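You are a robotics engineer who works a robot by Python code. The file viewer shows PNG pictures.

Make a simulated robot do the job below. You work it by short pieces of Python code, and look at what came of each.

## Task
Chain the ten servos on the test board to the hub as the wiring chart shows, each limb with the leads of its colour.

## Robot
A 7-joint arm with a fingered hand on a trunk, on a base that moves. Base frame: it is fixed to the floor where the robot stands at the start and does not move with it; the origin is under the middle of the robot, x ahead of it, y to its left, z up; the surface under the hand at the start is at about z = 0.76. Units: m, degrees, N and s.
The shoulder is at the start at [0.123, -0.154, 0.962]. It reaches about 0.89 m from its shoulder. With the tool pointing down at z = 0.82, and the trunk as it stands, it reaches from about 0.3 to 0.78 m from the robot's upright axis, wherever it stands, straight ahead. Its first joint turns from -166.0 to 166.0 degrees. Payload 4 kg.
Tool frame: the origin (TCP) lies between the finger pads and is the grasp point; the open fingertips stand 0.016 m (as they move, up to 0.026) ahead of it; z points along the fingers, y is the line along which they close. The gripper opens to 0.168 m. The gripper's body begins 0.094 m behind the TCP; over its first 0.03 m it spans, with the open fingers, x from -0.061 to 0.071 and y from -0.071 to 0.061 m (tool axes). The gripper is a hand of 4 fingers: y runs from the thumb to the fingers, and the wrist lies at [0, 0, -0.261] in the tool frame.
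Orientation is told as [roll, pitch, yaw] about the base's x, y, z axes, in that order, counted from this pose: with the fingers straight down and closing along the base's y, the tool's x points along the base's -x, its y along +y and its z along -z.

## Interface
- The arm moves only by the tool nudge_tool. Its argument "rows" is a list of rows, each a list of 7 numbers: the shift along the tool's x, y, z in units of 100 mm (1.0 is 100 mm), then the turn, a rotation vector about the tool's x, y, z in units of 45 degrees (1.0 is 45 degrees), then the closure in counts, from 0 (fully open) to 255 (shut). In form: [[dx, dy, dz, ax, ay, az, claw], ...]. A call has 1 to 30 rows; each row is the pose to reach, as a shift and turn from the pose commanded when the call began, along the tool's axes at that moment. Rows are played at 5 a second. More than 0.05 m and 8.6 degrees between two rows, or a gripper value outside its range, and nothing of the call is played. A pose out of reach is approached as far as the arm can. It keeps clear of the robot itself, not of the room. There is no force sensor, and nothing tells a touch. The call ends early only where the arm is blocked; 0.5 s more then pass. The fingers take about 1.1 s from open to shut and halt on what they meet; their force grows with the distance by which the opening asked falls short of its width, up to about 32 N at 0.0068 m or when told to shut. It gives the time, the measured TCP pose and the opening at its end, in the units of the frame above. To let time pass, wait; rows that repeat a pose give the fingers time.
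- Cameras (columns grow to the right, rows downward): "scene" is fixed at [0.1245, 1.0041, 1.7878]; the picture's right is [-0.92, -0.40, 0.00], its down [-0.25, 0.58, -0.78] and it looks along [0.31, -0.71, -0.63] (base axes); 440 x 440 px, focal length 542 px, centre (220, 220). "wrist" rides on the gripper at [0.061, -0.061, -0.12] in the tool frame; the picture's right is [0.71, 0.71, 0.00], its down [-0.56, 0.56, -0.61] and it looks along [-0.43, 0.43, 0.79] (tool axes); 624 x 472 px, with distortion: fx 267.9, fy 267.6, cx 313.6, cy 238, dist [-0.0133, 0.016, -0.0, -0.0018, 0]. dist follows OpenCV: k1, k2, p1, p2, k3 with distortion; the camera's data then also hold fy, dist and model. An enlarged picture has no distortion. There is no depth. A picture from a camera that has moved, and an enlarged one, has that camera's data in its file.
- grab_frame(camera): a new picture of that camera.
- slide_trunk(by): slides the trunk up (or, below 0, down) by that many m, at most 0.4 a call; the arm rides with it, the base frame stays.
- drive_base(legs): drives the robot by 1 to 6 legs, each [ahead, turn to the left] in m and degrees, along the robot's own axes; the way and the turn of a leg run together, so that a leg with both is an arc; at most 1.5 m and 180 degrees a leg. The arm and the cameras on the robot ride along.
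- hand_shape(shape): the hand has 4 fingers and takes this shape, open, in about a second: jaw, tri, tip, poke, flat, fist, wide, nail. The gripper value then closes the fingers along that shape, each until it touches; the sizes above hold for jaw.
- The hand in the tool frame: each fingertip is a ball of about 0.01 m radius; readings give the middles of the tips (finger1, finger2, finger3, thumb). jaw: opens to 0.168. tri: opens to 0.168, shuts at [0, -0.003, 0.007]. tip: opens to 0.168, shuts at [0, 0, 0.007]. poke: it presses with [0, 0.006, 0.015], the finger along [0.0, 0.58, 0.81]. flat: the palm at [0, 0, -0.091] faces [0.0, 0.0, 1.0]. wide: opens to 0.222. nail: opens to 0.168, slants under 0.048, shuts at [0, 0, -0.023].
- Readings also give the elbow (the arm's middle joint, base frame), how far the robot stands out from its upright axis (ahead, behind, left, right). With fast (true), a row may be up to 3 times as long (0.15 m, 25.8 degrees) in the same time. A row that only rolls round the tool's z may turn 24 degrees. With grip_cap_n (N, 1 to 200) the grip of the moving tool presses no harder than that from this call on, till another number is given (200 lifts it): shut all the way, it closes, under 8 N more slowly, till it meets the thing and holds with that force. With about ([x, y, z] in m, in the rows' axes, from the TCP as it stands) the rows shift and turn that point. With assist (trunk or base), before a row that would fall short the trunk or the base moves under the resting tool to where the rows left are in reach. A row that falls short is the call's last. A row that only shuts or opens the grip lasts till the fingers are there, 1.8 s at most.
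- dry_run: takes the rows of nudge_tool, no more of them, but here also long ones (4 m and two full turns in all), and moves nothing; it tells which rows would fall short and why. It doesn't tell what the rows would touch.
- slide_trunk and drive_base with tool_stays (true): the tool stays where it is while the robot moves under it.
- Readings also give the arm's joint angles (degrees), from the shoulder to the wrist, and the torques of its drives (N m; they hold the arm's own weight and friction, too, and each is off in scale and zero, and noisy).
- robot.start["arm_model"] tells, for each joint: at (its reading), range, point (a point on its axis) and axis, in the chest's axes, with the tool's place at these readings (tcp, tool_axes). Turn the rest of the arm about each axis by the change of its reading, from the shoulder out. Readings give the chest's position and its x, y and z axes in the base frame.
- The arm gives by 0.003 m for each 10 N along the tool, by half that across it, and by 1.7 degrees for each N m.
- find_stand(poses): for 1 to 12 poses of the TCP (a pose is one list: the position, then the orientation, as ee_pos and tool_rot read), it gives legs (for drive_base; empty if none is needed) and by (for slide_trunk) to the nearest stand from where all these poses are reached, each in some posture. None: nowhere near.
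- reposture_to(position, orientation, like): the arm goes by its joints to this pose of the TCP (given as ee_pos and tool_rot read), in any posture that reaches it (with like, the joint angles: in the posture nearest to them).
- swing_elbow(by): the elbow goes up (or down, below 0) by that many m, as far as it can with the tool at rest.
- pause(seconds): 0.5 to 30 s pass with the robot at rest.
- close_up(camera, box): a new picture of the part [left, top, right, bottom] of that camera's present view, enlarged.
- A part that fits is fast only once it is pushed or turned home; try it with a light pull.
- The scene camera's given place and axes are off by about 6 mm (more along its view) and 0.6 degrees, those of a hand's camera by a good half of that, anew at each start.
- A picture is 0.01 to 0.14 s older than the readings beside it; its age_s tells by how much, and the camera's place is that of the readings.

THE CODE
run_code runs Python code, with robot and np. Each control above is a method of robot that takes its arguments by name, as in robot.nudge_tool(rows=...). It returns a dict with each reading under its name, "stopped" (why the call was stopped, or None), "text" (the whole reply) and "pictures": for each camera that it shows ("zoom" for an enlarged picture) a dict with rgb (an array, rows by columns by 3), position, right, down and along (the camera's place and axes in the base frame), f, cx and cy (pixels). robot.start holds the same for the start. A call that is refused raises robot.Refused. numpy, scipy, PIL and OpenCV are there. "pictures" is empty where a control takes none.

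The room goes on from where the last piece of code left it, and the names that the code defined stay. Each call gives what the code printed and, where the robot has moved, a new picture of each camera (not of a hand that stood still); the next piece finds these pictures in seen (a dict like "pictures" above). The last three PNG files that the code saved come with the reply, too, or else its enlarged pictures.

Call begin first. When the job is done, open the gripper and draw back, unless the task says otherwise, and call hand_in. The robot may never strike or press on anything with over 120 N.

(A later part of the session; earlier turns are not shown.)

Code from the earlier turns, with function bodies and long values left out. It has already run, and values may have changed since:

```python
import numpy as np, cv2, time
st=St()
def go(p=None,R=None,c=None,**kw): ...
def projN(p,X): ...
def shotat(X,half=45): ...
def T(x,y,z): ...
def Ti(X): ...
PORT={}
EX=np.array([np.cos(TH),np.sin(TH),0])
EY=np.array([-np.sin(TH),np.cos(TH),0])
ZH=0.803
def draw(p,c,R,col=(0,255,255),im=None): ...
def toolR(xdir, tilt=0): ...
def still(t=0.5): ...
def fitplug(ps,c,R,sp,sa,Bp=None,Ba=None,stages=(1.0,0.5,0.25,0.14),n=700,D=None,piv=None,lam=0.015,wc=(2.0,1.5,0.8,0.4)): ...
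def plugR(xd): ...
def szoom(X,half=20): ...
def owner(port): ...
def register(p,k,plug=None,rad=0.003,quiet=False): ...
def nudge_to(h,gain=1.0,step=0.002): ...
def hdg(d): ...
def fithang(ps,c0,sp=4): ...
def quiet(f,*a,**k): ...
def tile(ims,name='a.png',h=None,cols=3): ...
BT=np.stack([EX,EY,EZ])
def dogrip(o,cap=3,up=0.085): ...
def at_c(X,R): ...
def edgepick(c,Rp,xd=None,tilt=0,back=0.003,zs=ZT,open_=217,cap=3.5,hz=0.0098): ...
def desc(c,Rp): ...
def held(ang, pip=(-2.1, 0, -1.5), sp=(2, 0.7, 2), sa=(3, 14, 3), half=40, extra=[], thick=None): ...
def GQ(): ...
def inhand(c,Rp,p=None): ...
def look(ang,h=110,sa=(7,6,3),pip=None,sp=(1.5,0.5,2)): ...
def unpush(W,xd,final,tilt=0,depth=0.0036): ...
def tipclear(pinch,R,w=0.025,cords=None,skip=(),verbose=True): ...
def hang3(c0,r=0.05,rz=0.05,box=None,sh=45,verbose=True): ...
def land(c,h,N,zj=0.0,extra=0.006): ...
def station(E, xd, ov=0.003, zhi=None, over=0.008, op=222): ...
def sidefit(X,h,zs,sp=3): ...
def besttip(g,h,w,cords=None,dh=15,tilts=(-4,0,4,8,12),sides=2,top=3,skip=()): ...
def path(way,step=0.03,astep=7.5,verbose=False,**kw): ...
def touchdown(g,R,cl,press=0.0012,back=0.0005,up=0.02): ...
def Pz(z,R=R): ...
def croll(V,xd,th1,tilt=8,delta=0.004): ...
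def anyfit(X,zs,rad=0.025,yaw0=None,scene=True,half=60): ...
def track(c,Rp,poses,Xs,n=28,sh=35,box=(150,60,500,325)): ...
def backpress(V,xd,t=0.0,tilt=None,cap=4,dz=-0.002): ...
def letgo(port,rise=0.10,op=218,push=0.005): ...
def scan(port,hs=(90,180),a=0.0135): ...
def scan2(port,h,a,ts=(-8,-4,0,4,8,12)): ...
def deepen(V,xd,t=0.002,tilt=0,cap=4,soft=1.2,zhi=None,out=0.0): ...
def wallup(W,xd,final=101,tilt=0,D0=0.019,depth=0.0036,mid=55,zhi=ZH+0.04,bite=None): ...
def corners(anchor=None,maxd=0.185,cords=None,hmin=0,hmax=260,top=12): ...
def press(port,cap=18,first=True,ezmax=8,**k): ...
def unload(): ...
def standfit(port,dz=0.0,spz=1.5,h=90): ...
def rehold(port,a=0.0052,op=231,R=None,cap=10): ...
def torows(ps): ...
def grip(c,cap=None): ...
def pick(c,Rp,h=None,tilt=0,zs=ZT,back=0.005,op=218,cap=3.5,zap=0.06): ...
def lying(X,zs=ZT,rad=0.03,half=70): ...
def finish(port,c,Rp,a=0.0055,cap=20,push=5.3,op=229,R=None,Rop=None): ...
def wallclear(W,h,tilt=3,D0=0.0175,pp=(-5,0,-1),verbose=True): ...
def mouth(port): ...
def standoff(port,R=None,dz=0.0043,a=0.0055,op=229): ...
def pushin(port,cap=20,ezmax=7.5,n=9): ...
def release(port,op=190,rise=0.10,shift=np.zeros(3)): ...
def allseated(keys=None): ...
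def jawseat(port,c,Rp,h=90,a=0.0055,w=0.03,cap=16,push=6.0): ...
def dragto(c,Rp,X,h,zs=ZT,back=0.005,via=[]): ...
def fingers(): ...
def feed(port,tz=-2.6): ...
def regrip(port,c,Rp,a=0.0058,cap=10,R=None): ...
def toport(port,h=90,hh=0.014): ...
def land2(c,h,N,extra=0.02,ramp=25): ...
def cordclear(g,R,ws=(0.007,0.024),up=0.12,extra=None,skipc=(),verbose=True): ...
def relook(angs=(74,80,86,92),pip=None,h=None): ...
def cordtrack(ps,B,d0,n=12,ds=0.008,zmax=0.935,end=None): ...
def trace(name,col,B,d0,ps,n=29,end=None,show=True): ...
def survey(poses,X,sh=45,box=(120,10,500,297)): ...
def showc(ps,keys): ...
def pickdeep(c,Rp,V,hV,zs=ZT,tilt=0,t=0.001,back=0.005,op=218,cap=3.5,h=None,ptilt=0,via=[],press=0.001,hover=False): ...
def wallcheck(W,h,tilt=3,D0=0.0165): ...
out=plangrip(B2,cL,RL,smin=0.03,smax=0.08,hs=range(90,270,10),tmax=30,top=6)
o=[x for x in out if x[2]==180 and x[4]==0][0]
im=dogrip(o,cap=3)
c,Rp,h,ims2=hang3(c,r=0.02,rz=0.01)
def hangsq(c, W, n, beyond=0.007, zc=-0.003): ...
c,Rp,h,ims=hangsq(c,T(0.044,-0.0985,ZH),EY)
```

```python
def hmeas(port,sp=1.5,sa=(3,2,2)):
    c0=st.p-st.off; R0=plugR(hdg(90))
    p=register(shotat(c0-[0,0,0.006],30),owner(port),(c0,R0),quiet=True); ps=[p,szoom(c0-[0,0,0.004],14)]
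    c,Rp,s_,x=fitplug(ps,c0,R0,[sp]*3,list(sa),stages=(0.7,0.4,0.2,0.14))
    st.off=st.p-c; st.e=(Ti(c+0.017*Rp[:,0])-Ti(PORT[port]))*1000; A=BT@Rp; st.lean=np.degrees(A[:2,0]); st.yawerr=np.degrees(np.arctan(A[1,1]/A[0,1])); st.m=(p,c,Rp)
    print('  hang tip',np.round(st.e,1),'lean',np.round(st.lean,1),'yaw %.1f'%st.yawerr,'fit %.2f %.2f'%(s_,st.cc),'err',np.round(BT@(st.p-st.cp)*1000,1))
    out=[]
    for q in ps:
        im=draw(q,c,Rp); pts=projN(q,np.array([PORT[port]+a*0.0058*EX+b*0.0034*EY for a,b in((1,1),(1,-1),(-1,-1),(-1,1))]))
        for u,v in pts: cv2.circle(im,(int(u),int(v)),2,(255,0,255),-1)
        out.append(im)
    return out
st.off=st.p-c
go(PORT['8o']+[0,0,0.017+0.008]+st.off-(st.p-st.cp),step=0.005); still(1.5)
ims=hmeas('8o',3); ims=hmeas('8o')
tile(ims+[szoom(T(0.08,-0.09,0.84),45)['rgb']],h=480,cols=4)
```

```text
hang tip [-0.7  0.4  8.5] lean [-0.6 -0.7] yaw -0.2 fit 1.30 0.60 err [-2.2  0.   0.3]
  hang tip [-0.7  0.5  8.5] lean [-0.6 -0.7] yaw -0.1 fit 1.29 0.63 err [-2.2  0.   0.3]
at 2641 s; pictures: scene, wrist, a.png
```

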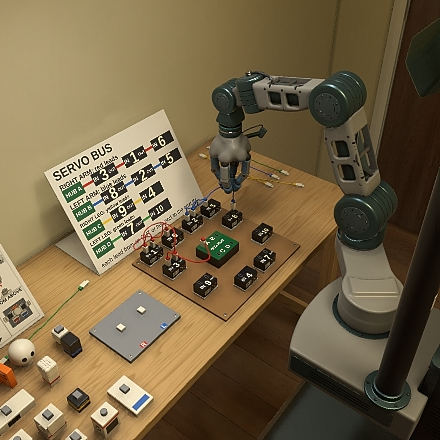

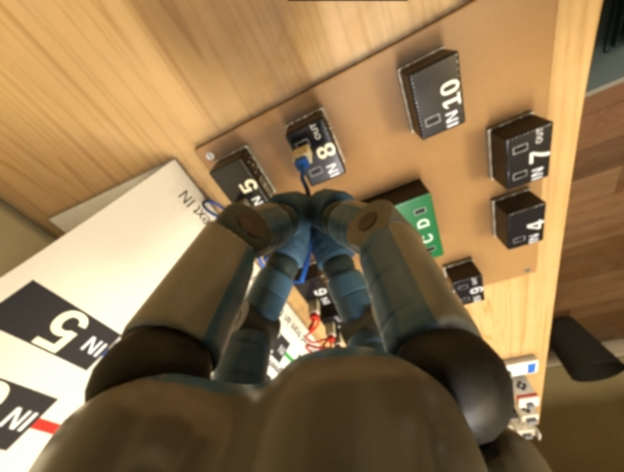

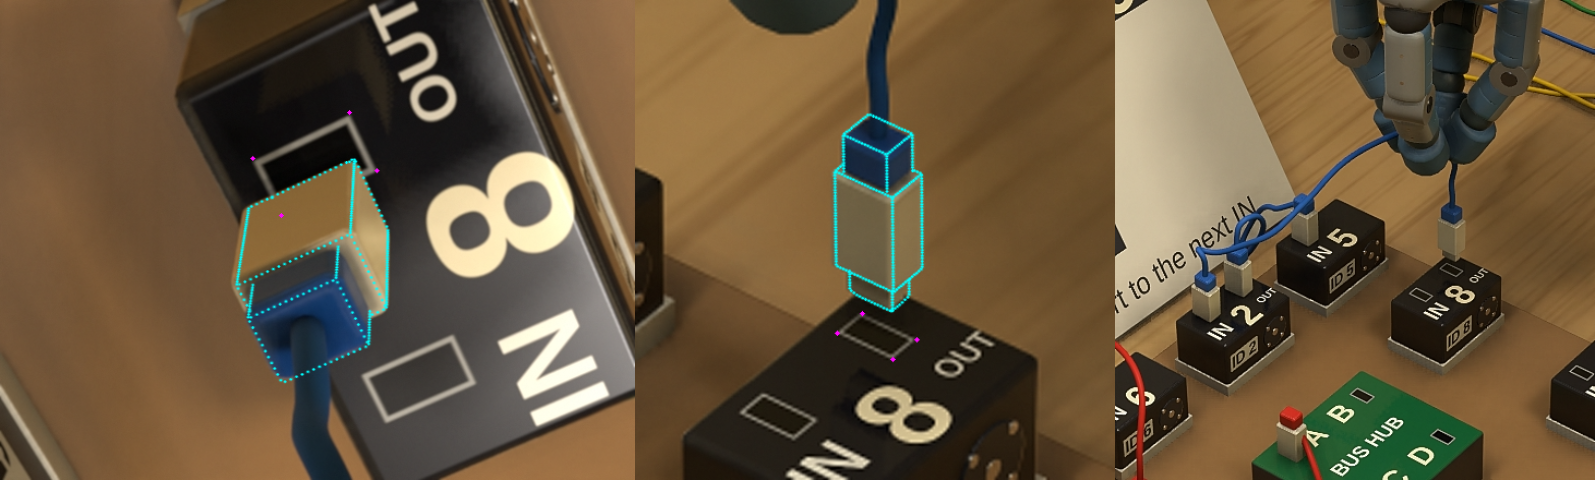

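```python
def hmouth(port):
    quiet(nudge_to,3.0); still(0.5); ims=hmeas(port,1.0)
    for i in range(4):
        if np.hypot(*st.e[:2])<0.55 and st.e[2]<2.5: break
        quiet(nudge_to,1.5,0.8); still(0.5); ims=hmeas(port,1.0)
    return ims
ims=hmouth('8o')
dv=-0.5*(st.e[0]*EX+st.e[1]*EY)/1000
go(st.cp+dv-[0,0,(st.e[2]+3.0)/1000],step=0.0008); still(0.8); st.off=st.p-(PORT['8o']+[0,0,0.0148])
ims2=hmeas('8o',1.2,(3,4,4))
tile(ims+ims2,h=480,cols=2)
```

```text
hang tip [0.4 0.4 3.1] lean [-0.6 -0.8] yaw -0.5 fit 1.28 0.64 err [-0.7  0.5 -0.9]
  hang tip [ 0.2 -0.3  0.8] lean [ 0.1 -3. ] yaw 7.4 fit 1.30 0.58 err [-1.5 -0.2 -1.2]
  hang tip [0.9 0.  0.8] lean [-13.5  -2.4] yaw 5.1 fit 1.42 0.70 err [-1.2 -0.  -0.3]
at 2648 s; pictures: scene, wrist, a.png
```

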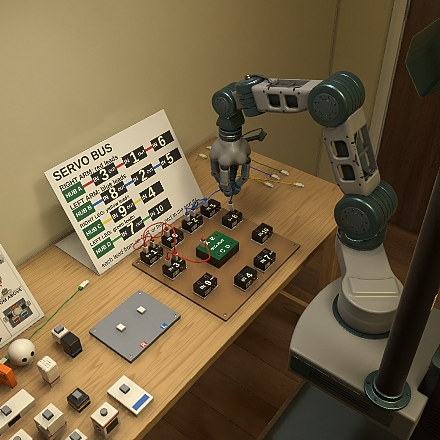

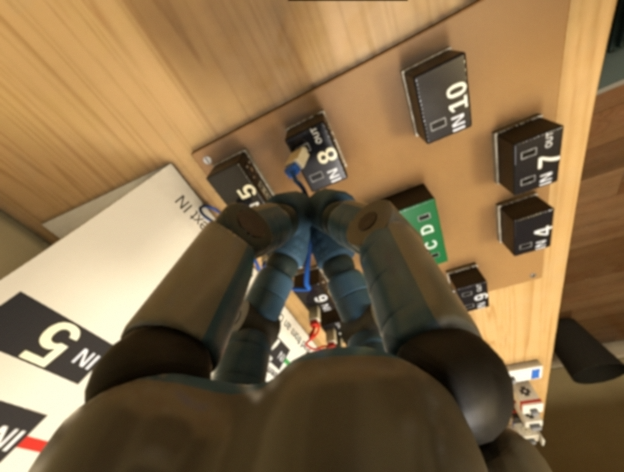

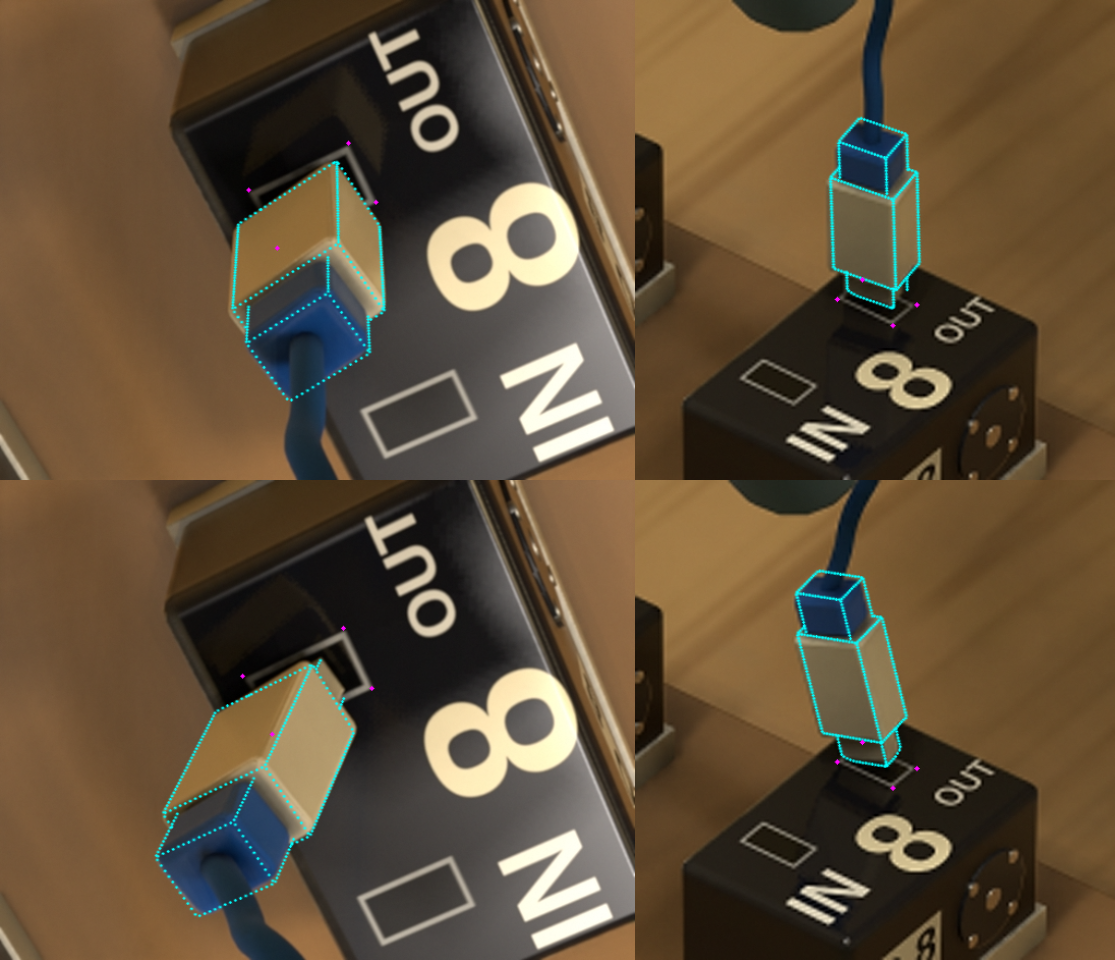

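```python
go(st.cp+[0,0,0.0055],step=0.001); still(1.0); st.off=st.p-(PORT['8o']+[0,0,0.020])
ims=hmeas('8o',1.5,(4,3,3)); ims=hmeas('8o',1.0,(3,2,2))
tile(ims,h=600,cols=2)
```

```text
hang tip [0.2 0.9 3. ] lean [-0.  -0.8] yaw 9.4 fit 1.36 0.67 err [-2.1  1.1 -1. ]
  hang tip [0.1 1.  3. ] lean [-0.1 -0.7] yaw 7.2 fit 1.30 0.69 err [-2.1  1.1 -1. ]
at 2650 s; pictures: scene, wrist, a.png
```

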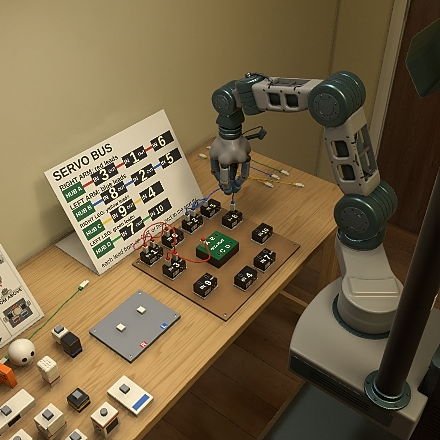

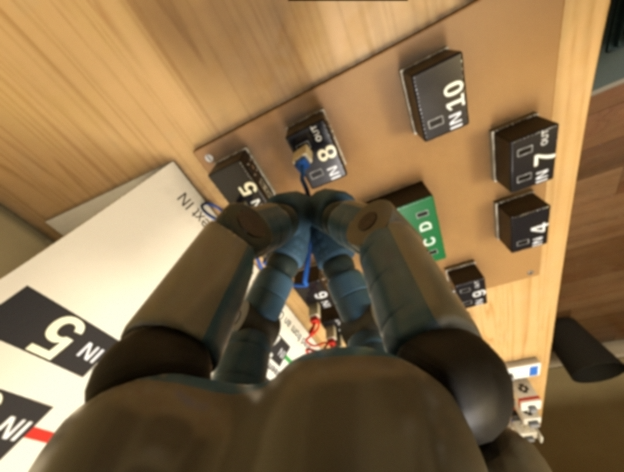

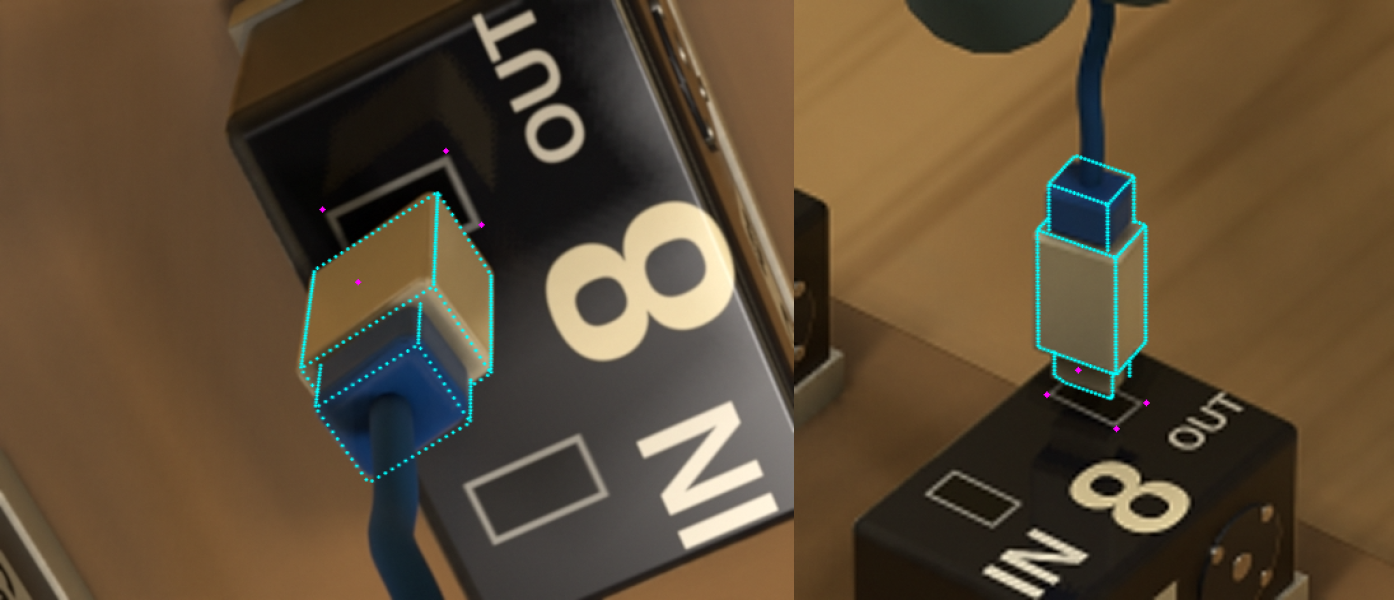

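```python
go(st.cp+[0,0,0.008],step=0.003); c=st.p-st.off
c,Rp,h,ims=hangsq(c,T(0.044,-0.0985,ZH),EY,beyond=0.005); st.off=st.p-c
go(PORT['8o']+[0,0,0.017+0.007]+st.off-(st.p-st.cp),step=0.005); still(1.5)
ims=hmeas('8o',3)
for i in range(4):
    quiet(nudge_to,3.5,0.9,0.0007); still(0.5); ims=hmeas('8o',1.0)
    if np.hypot(*st.e[:2])<0.45: break
# straight down in small steps, watching the measured tool position
p0=st.p.copy(); t0=st.e.copy()
for k in range(6):
    d=BT@(st.p-p0)*1000+t0
    go(st.cp-0.6*(d[0]*EX+d[1]*EY)/1000-[0,0,0.001]); still(0.5); d=BT@(st.p-p0)*1000+t0; print(np.round(d,1),end=' ')
    if d[2]<-1.8: break
ims2=hmeas('8o',1.2,(3,4,4))
tile(ims+ims2,h=480,cols=2)
```

```text
hanging at [ 0.0456 -0.0893  0.8301] face normal 90.5 down 90 fit 2.25
  hang tip [-0.9 -0.1  7.1] lean [-0.4 -0.6] yaw 0.7 fit 1.30 0.62 err [-1.8 -0.1  0. ]
  hang tip [-0.   0.1  2.7] lean [-0.4 -0.8] yaw 0.6 fit 1.26 0.64 err [-1.1 -0.2 -1.3]
[0.4 1.1 2.1] [-0.8  0.7  0.3] [-0.  -0.4  0.3] [-1.2 -0.7 -1.3] [-0.   1.6 -1.9]   hang tip [-0.3 -0.1  1.3] lean [-9.2  9.4] yaw -3.6 fit 1.49 0.78 err [-2.1  1.7 -0.9]
at 2679 s; pictures: scene, wrist, a.png
```

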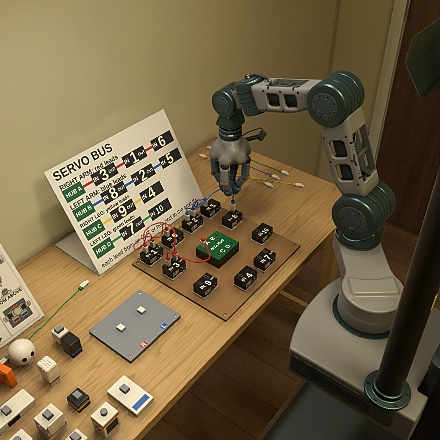

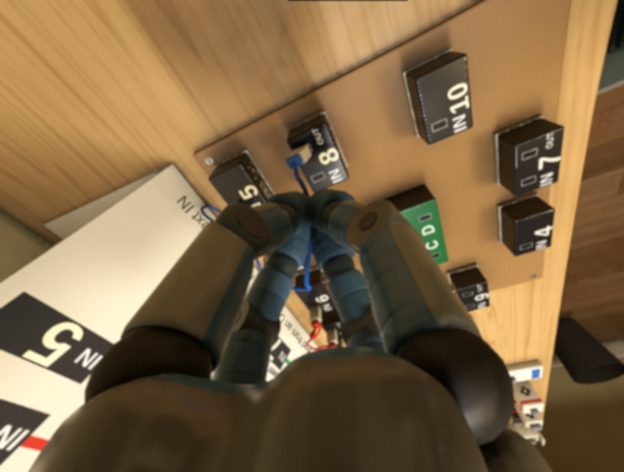

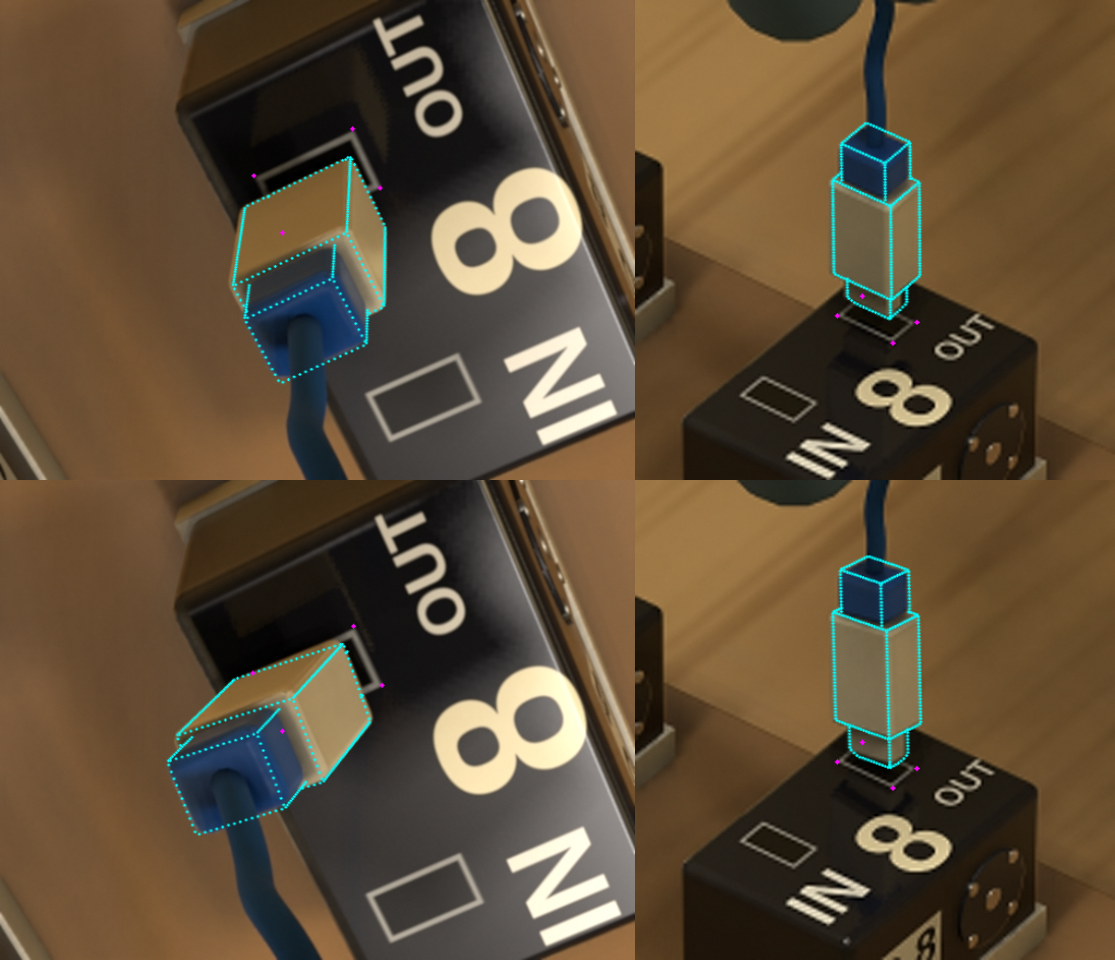

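```python
def dither(r,n=2,dz=0.0,m=8):
    p0=st.cp.copy()
    path([(p0+r*hdg(360*k/m)+[0,0,dz*k/(n*m)],None,255) for k in range(n*m)]+[(p0+[0,0,dz],None,255)]); still(0.8)
def hm2(port):
    st.off=st.p-(PORT[port]+[0,0,0.0165]); return hmeas(port,1.5,(5,7,7))
go(st.cp+[0,0,0.0015]); dither(0.004,2); ims=hm2('8o')
dither(0.006,2); ims2=hm2('8o')
tile(ims+ims2,h=480,cols=2)
```

```text
hang tip [-0.2 -0.1  1.4] lean [-6.5  8.4] yaw -4.5 fit 1.48 0.76 err [-1.7  1.4 -0.5]
  hang tip [-0.4 -0.1  1.3] lean [-6.6  3.1] yaw -3.5 fit 1.33 0.72 err [-0.2  1.1 -0. ]
at 2689 s; pictures: scene, wrist, a.png
```

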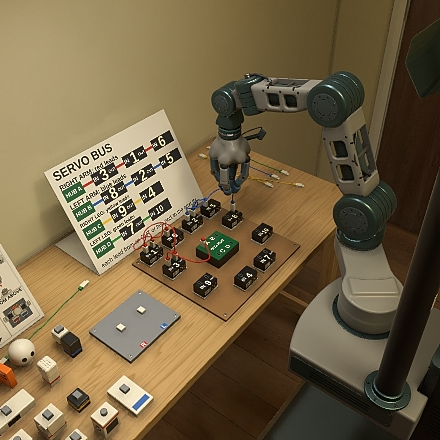

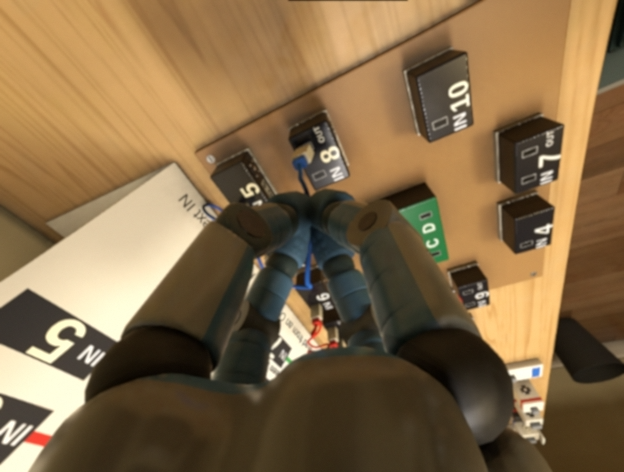

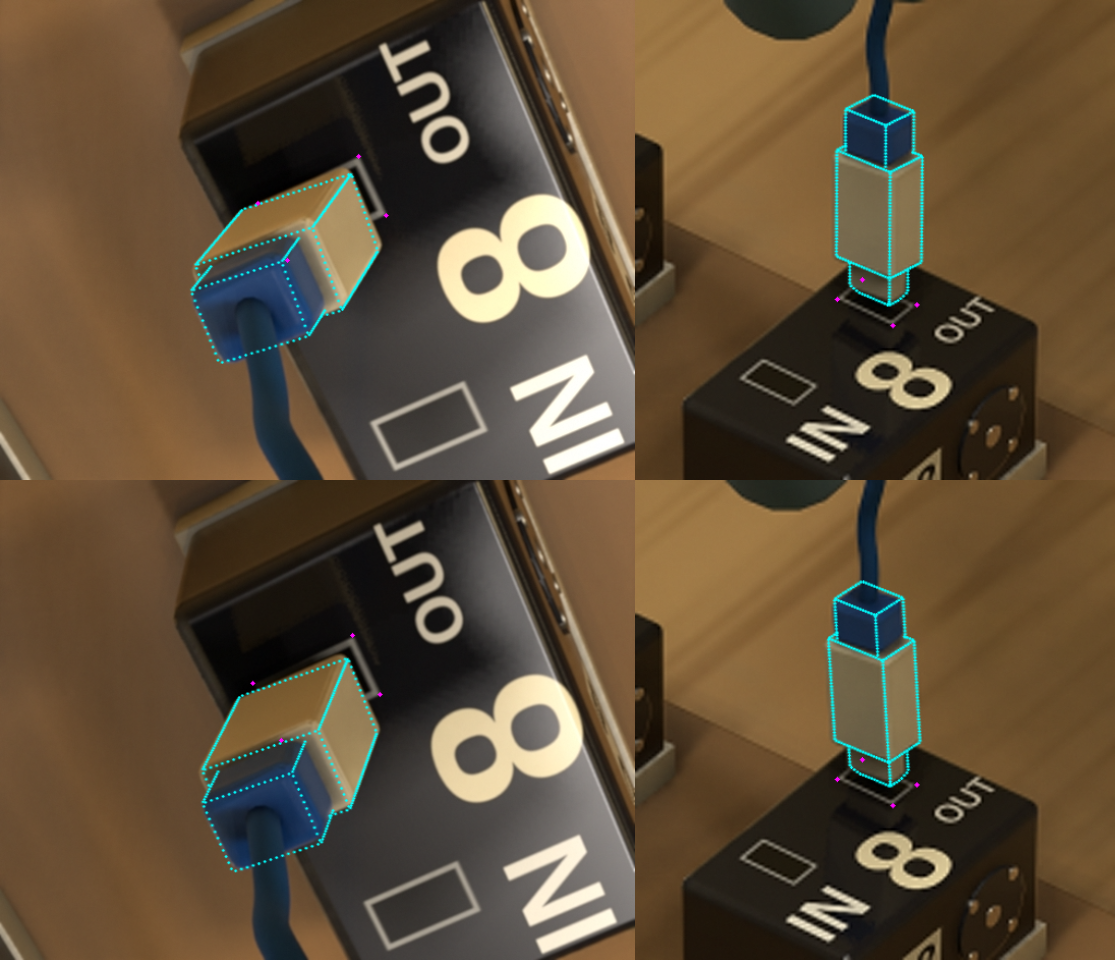

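```python
go(st.cp+[0,0,0.004],step=0.001); still(1.0); st.off=st.p-(PORT['8o']+[0,0,0.020])
ims=hmeas('8o',1.5,(4,3,3))
tg=np.array([-1.3,0.6,0])
for i in range(4):
    st.e=st.e-tg
    if np.hypot(*st.e[:2])<0.5: break
    quiet(nudge_to,3.5,0.9,0.0007); still(0.5); ims=hmeas('8o',1.0)
go(st.cp-[0,0,0.0035],step=0.001); go(st.cp+0.003*EX-0.001*EY-[0,0,0.001],step=0.001); still(0.8); ims2=hm2('8o')
tile(ims+ims2,h=480,cols=2)
```

```text
hang tip [1.4 0.6 3. ] lean [-0.5 -0.6] yaw 1.6 fit 1.32 0.63 err [-1.2  1.3 -0.9]
  hang tip [-1.2 -0.2  3.7] lean [-0.7 -0.9] yaw 1.7 fit 1.27 0.64 err [-1.7  1.8 -0.6]
  hang tip [-1.7  0.6  3.7] lean [-0.7 -0.7] yaw 1.6 fit 1.34 0.66 err [-1.8  0.8 -0. ]
  hang tip [-0.5 -0.1  1.3] lean [-8.3  6.8] yaw -5.8 fit 1.44 0.75 err [-2.5  1.5  0.5]
at 2698 s; pictures: scene, wrist, a.png
```

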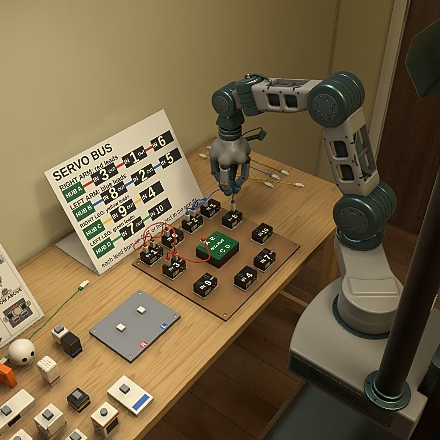

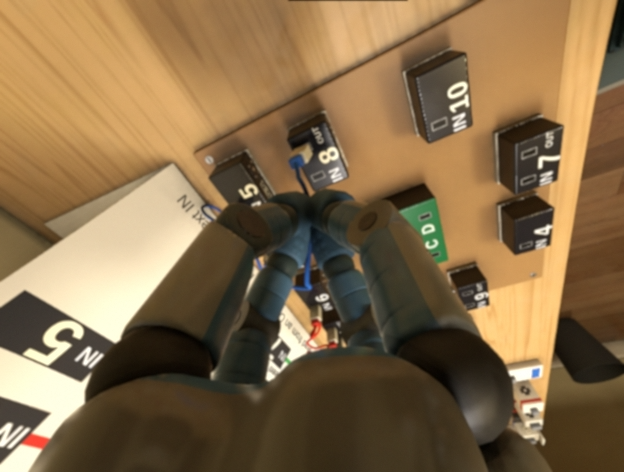

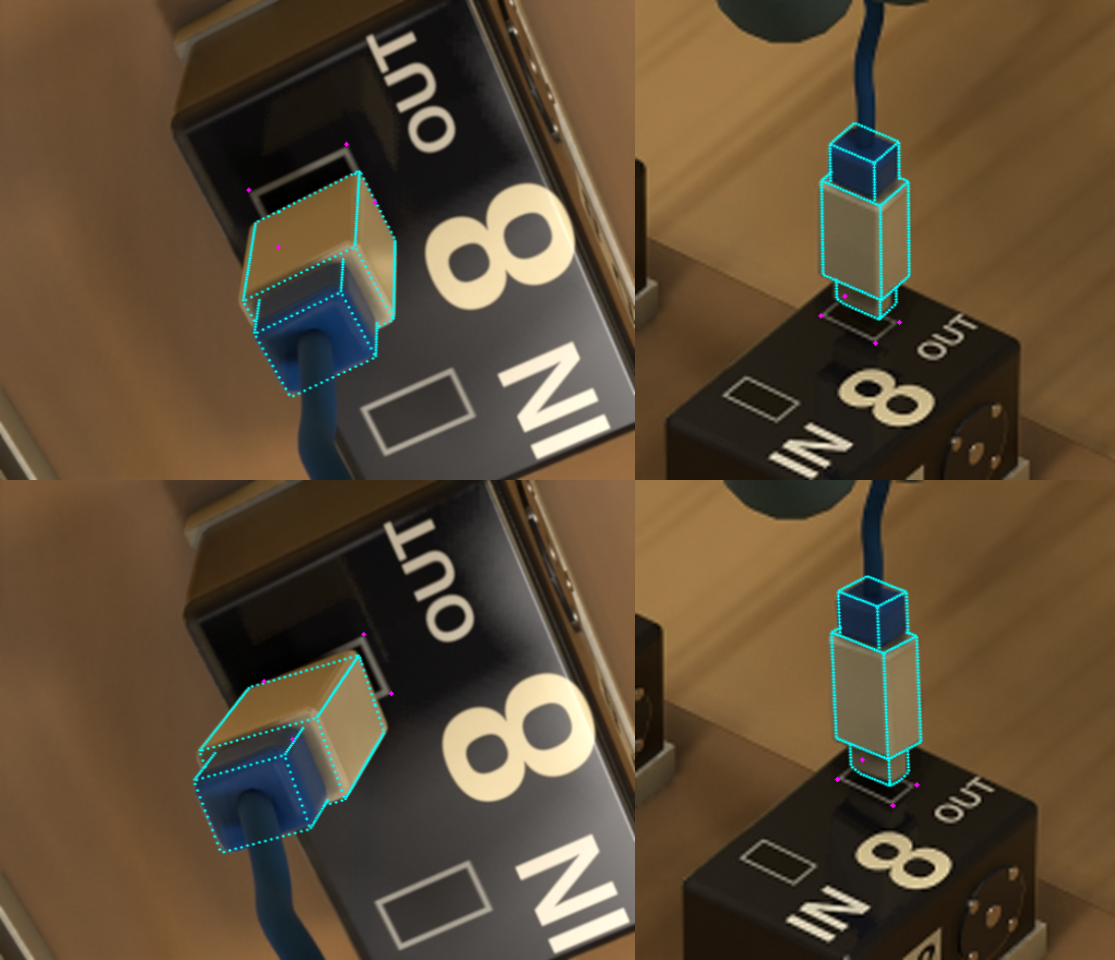

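```python
allim=[]
for k in range(6):
    go(st.cp+(st.lean[0]*EX+st.lean[1]*EY)*0.00028,step=0.001); still(0.6); ims=hm2('8o')
    if k%2: allim+=ims
    if st.e[2]<-1: break
tile(allim+ims,h=400,cols=4)
```

```text
hang tip [-0.8 -0.1  1.4] lean [-5.6  6.8] yaw -5.4 fit 1.44 0.74 err [-0.5  0.  -1.8]
  hang tip [-1.3 -0.5  1.2] lean [-1.7  6. ] yaw -3.8 fit 1.32 0.66 err [-1.2 -0.1 -0.3]
  hang tip [-1.1 -0.3  1.3] lean [-0.5  0.2] yaw -0.7 fit 1.40 0.60 err [-2.6  1.5 -1.5]
  hang tip [-1.1 -0.3  1.3] lean [-0.6  0.2] yaw -0.7 fit 1.37 0.62 err [-2.5  1.5 -1.5]
  hang tip [-1.1 -0.3  1.3] lean [-0.7  0.2] yaw -0.8 fit 1.38 0.61 err [-2.3  1.4 -1.5]
  hang tip [-1.2 -0.3  1.2] lean [ 3.1 -1.3] yaw 0.1 fit 1.46 0.59 err [-1.8  1.  -1.1]
at 2705 s; pictures: scene, wrist, a.png
```

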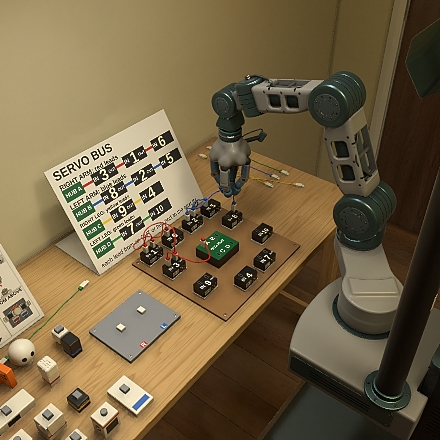

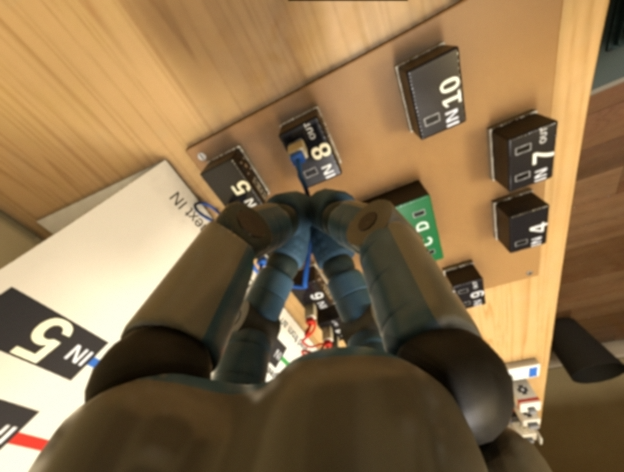

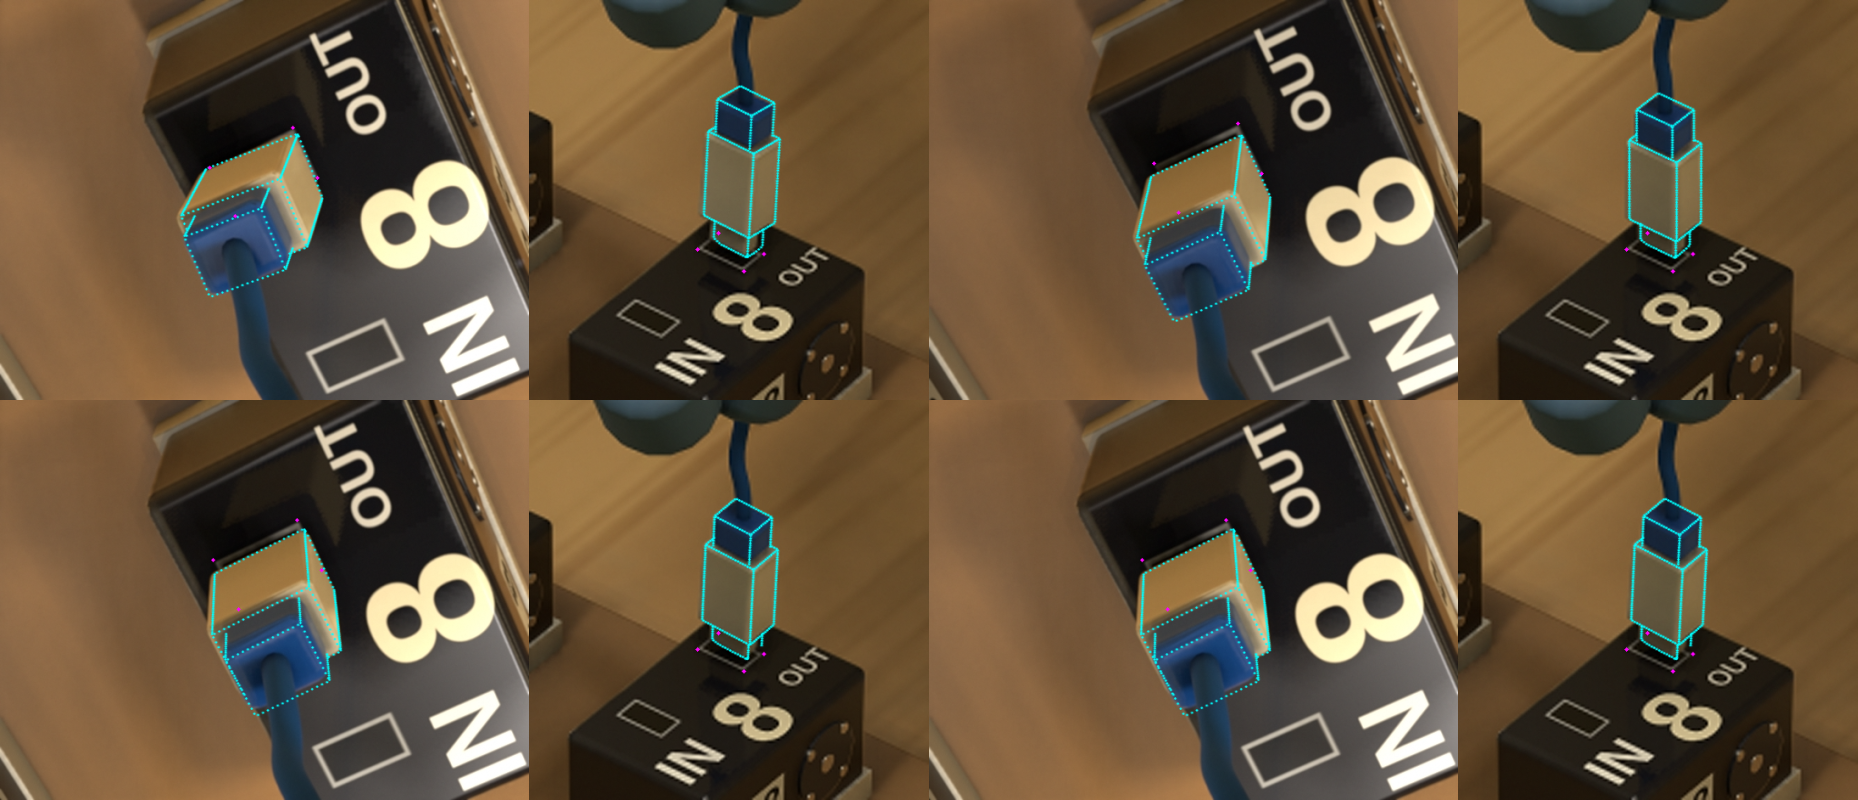

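```python
def peck(port,tg):
    go(st.cp+[0,0,0.004],step=0.001); still(1.0); st.off=st.p-(PORT[port]+[0,0,0.020]); ims=hmeas(port,2.0,(4,3,3))
    for i in range(5):
        st.e=st.e-np.r_[tg,0]
        if np.hypot(*st.e[:2])<0.45 and st.e[2]<3.6: break
        quiet(nudge_to,3.0,0.8,0.0007); still(0.5); ims=quiet(hmeas,port,1.0)
    print('  from',np.round(st.e,1),'yaw',round(st.yawerr,1))
    go(st.cp-[0,0,(st.e[2]+0.5)/1000],step=0.004); still(0.8); ims=hm2(port)
    for k in range(4):
        if st.e[2]<-1.5: break
        go(st.cp+(st.lean[0]*EX+st.lean[1]*EY)*0.0004-[0,0,0.0005],step=0.001); still(0.6); ims=hm2(port)
    return ims
ims=peck('8o',[0.8,0.0])
tile(ims,h=500,cols=4)
```

```text
hang tip [-2.5  5.2  2.6] lean [ 0.5 -0.8] yaw -2.1 fit 1.43 0.62 err [-2.   1.3 -0.9]
  from [0.1 0.4 2.5] yaw -1.8
  hang tip [ 1.  -0.3 -0.1] lean [-0.8 -1.6] yaw -3.3 fit 1.29 0.62 err [-1.   1.1 -0.3]
  hang tip [ 1.  -0.3 -0.3] lean [-6.6 -2.1] yaw -4.5 fit 1.31 0.58 err [ 0.3  0.8 -1. ]
  hang tip [ 1.3 -0.2 -0.1] lean [-6.5 -1.6] yaw -4.4 fit 1.34 0.60 err [-0.4  0.5  1.3]
  hang tip [ 1.2 -0.3 -0.2] lean [-4.6 -1.5] yaw -4.0 fit 1.28 0.59 err [-1.6  1.   0.3]
  hang tip [ 1.1 -0.3 -0.1] lean [-3.7 -1.6] yaw -4.0 fit 1.26 0.59 err [-1.2  1.5  0. ]
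at 2722 s; pictures: scene, wrist, a.png
```

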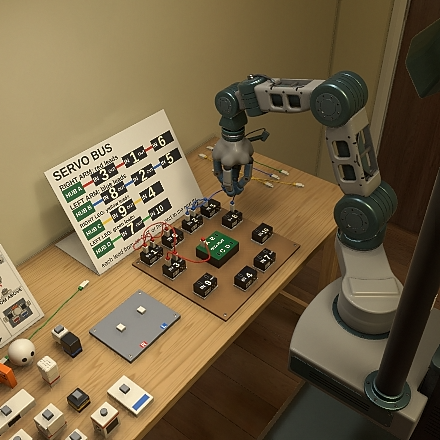

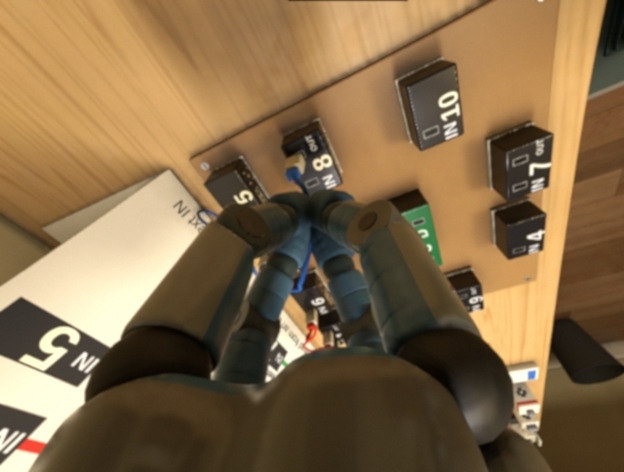

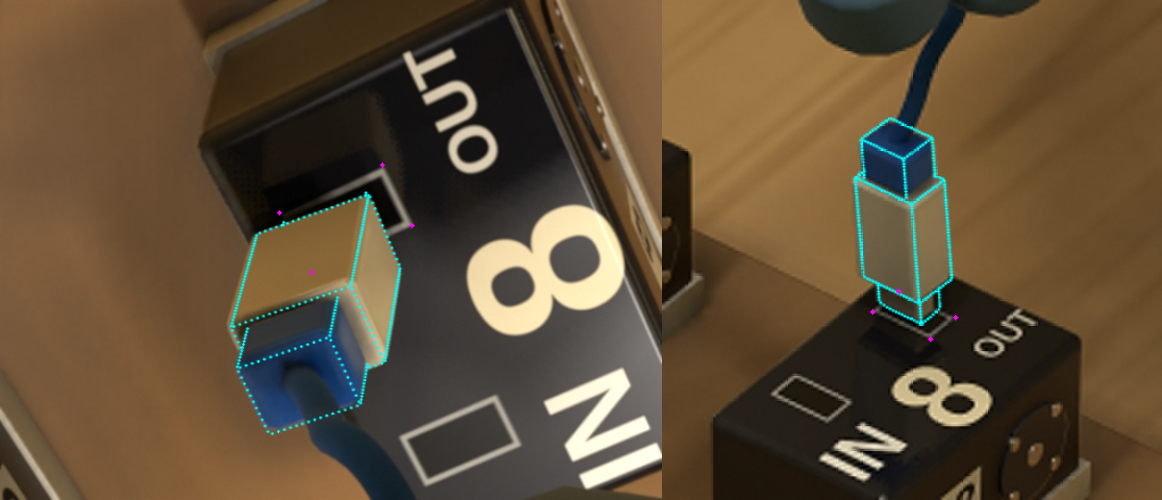

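```python
for k in range(4):
    go(st.cp+(st.lean[0]*EX+st.lean[1]*EY)*0.0004,step=0.001); dither(0.003+0.001*k,1); ims=hm2('8o')
    if st.e[2]<-1.8: break
tile(ims,h=500,cols=4)
```

```text
hang tip [ 1.2 -0.1 -0.1] lean [-5.7 -1.4] yaw -5.1 fit 1.37 0.57 err [-2.3  1.5 -1.9]
  hang tip [ 2.  -0.2 -0.4] lean [20.4 -1.2] yaw -5.8 fit 1.46 0.57 err [-1.9  0.  -0.4]
  hang tip [ 1.9 -0.2 -0.5] lean [21.1 -0.9] yaw -5.4 fit 1.39 0.60 err [-0.3 -0.6 -0.5]
  hang tip [ 2.  -0.3 -0.3] lean [15.  -1.2] yaw -5.6 fit 1.43 0.60 err [-2.   0.2 -0.2]
at 2740 s; pictures: scene, wrist, a.png
```

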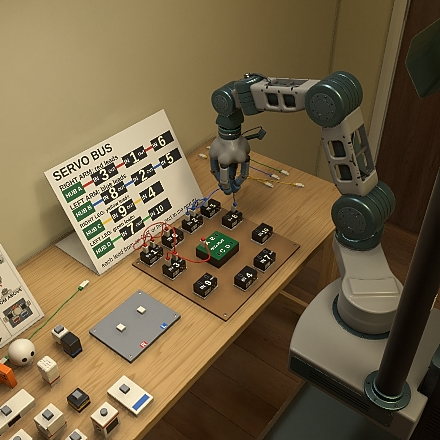

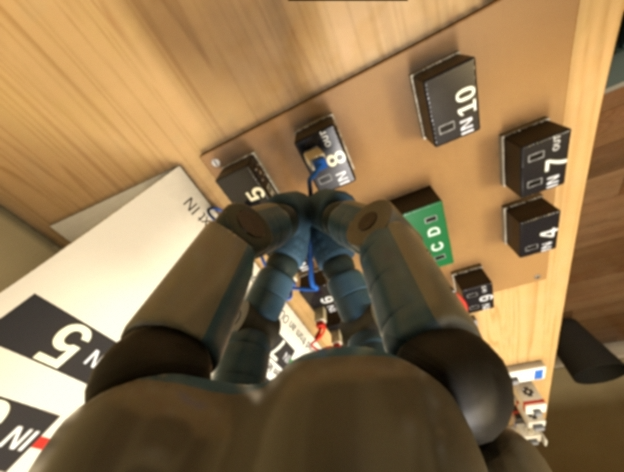

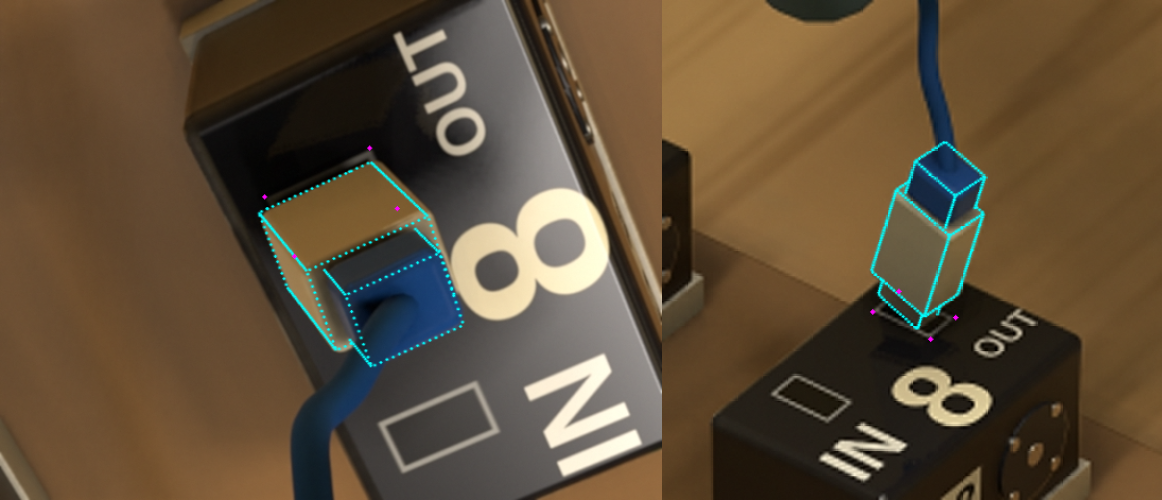

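```python
def hm3(port):
    # track from the last pose
    p0,c0,R0=st.m; p=register(shotat(c0-[0,0,0.006],30),owner(port),(c0,R0),quiet=True); ps=[p,szoom(c0-[0,0,0.004],14)]
    c,Rp,s_,x=fitplug(ps,c0,R0,[1.0]*3,[3,6,6],piv=np.array([0.016,0,0]),stages=(0.7,0.4,0.2,0.14))
    st.off=st.p-c; st.e=(Ti(c+0.017*Rp[:,0])-Ti(PORT[port]))*1000; A=BT@Rp; st.lean=np.degrees(A[:2,0]); st.yawerr=np.degrees(np.arctan(A[1,1]/A[0,1])); st.m=(p,c,Rp)
    print('  tip',np.round(st.e,1),'lean',np.round(st.lean,1),'yaw %.1f'%st.yawerr,'fit %.2f'%s_,'tcp',np.round((Ti(st.p)-Ti(PORT[port]))*1000,1)); return [draw(q,c,Rp) for q in ps]
ims=hm3('8o')
for k in range(6):
    go(st.cp-0.003*EX+[0,0,0.0004],step=0.001); still(0.5); ims=hm3('8o')
    if st.e[0]<1.2: break
tile(ims,h=500,cols=4)
```

```text
tip [ 2.  -0.4 -0.3] lean [15.1 -1.3] yaw -5.9 fit 1.45 tcp [ 5.7  9.5 98.6]
  tip [ 2.  -0.3 -0.3] lean [17.6 -1.2] yaw -6.0 fit 1.41 tcp [ 1.8  9.  98.6]
  tip [ 2.  -0.4 -0.3] lean [16.9 -1.4] yaw -5.8 fit 1.43 tcp [ 1.9 10.6 98.8]
  tip [ 1.8 -0.3 -0.2] lean [19.6 -1.4] yaw -5.2 fit 1.45 tcp [-2.4 11.4 98. ]
  tip [ 2.  -0.3 -0.2] lean [15.  -0.9] yaw -6.3 fit 1.45 tcp [-5.2 11.7 99.4]
  tip [ 2.  -0.3 -0.3] lean [17.9 -1.3] yaw -6.3 fit 1.45 tcp [-7.3 10.3 99.4]
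  tip [ 2.  -0.3 -0.4] lean [12.2 -1.3] yaw -4.0 fit 1.41 tcp [-11.1  10.2 101.2]
at 2750 s; pictures: scene, wrist, a.png
```

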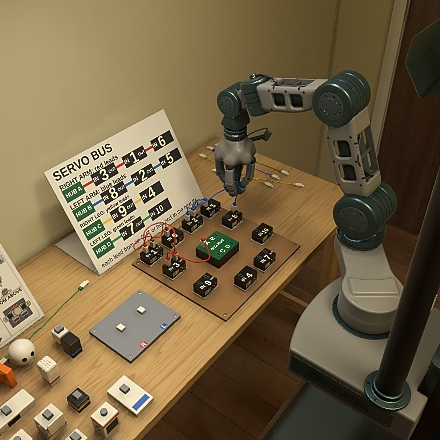

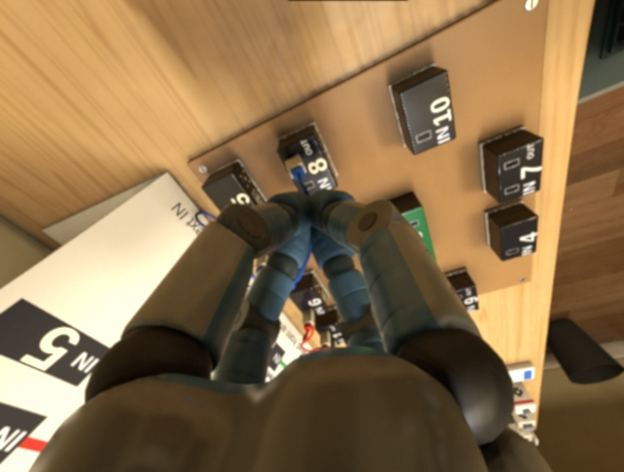

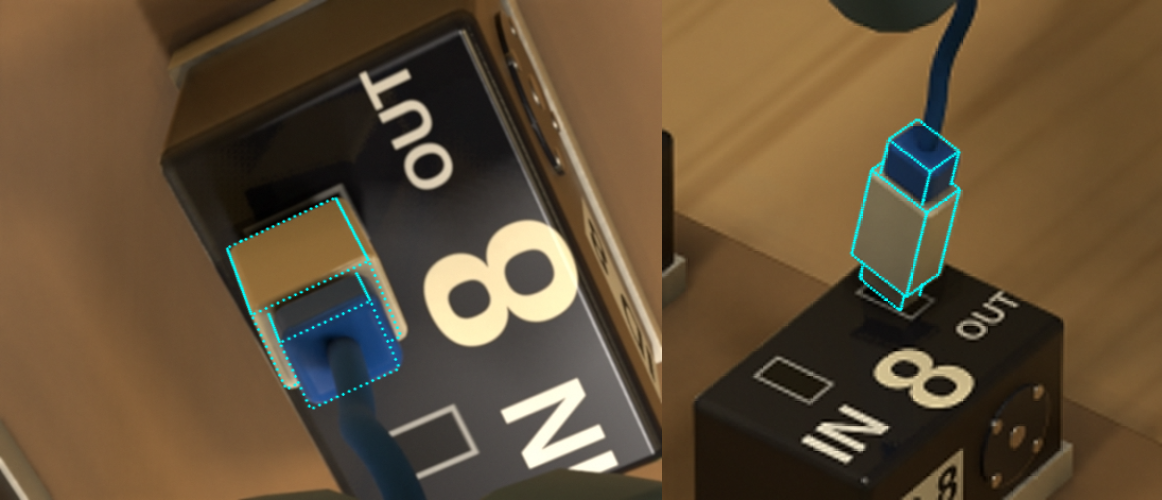

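```python
for k in range(8):
    go(st.cp-0.0015*EX+[0,0,0.0003],step=0.001); still(0.5); ims=hm3('8o')
    if st.e[0]<1.3 or st.e[2]>0.6: break
tile(ims,h=500,cols=4)
```

```text
tip [ 2.  -0.4 -0.5] lean [13.1 -1.2] yaw -4.0 fit 1.40 tcp [-12.9  10.  101.9]
  tip [ 2.  -0.4 -0.5] lean [14.  -1.1] yaw -3.9 fit 1.44 tcp [-13.7  10.2 100.5]
  tip [ 1.9 -0.3 -0.3] lean [14.  -2.1] yaw -3.5 fit 1.40 tcp [-15.5  10.3 101.1]
  tip [ 1.9 -0.3 -0.4] lean [13.9 -2.1] yaw -3.5 fit 1.41 tcp [-15.5  10.3 101.1]
  tip [ 1.9 -0.3 -0.3] lean [15.1 -3.9] yaw -3.3 fit 1.45 tcp [-19.3   9.4 100.9]
  tip [ 0.7  1.1 -1.6] lean [20.6 15.5] yaw -4.2 fit 0.95 tcp [-19.5   9.6 102.5]
at 2764 s; pictures: scene, wrist, a.png
```

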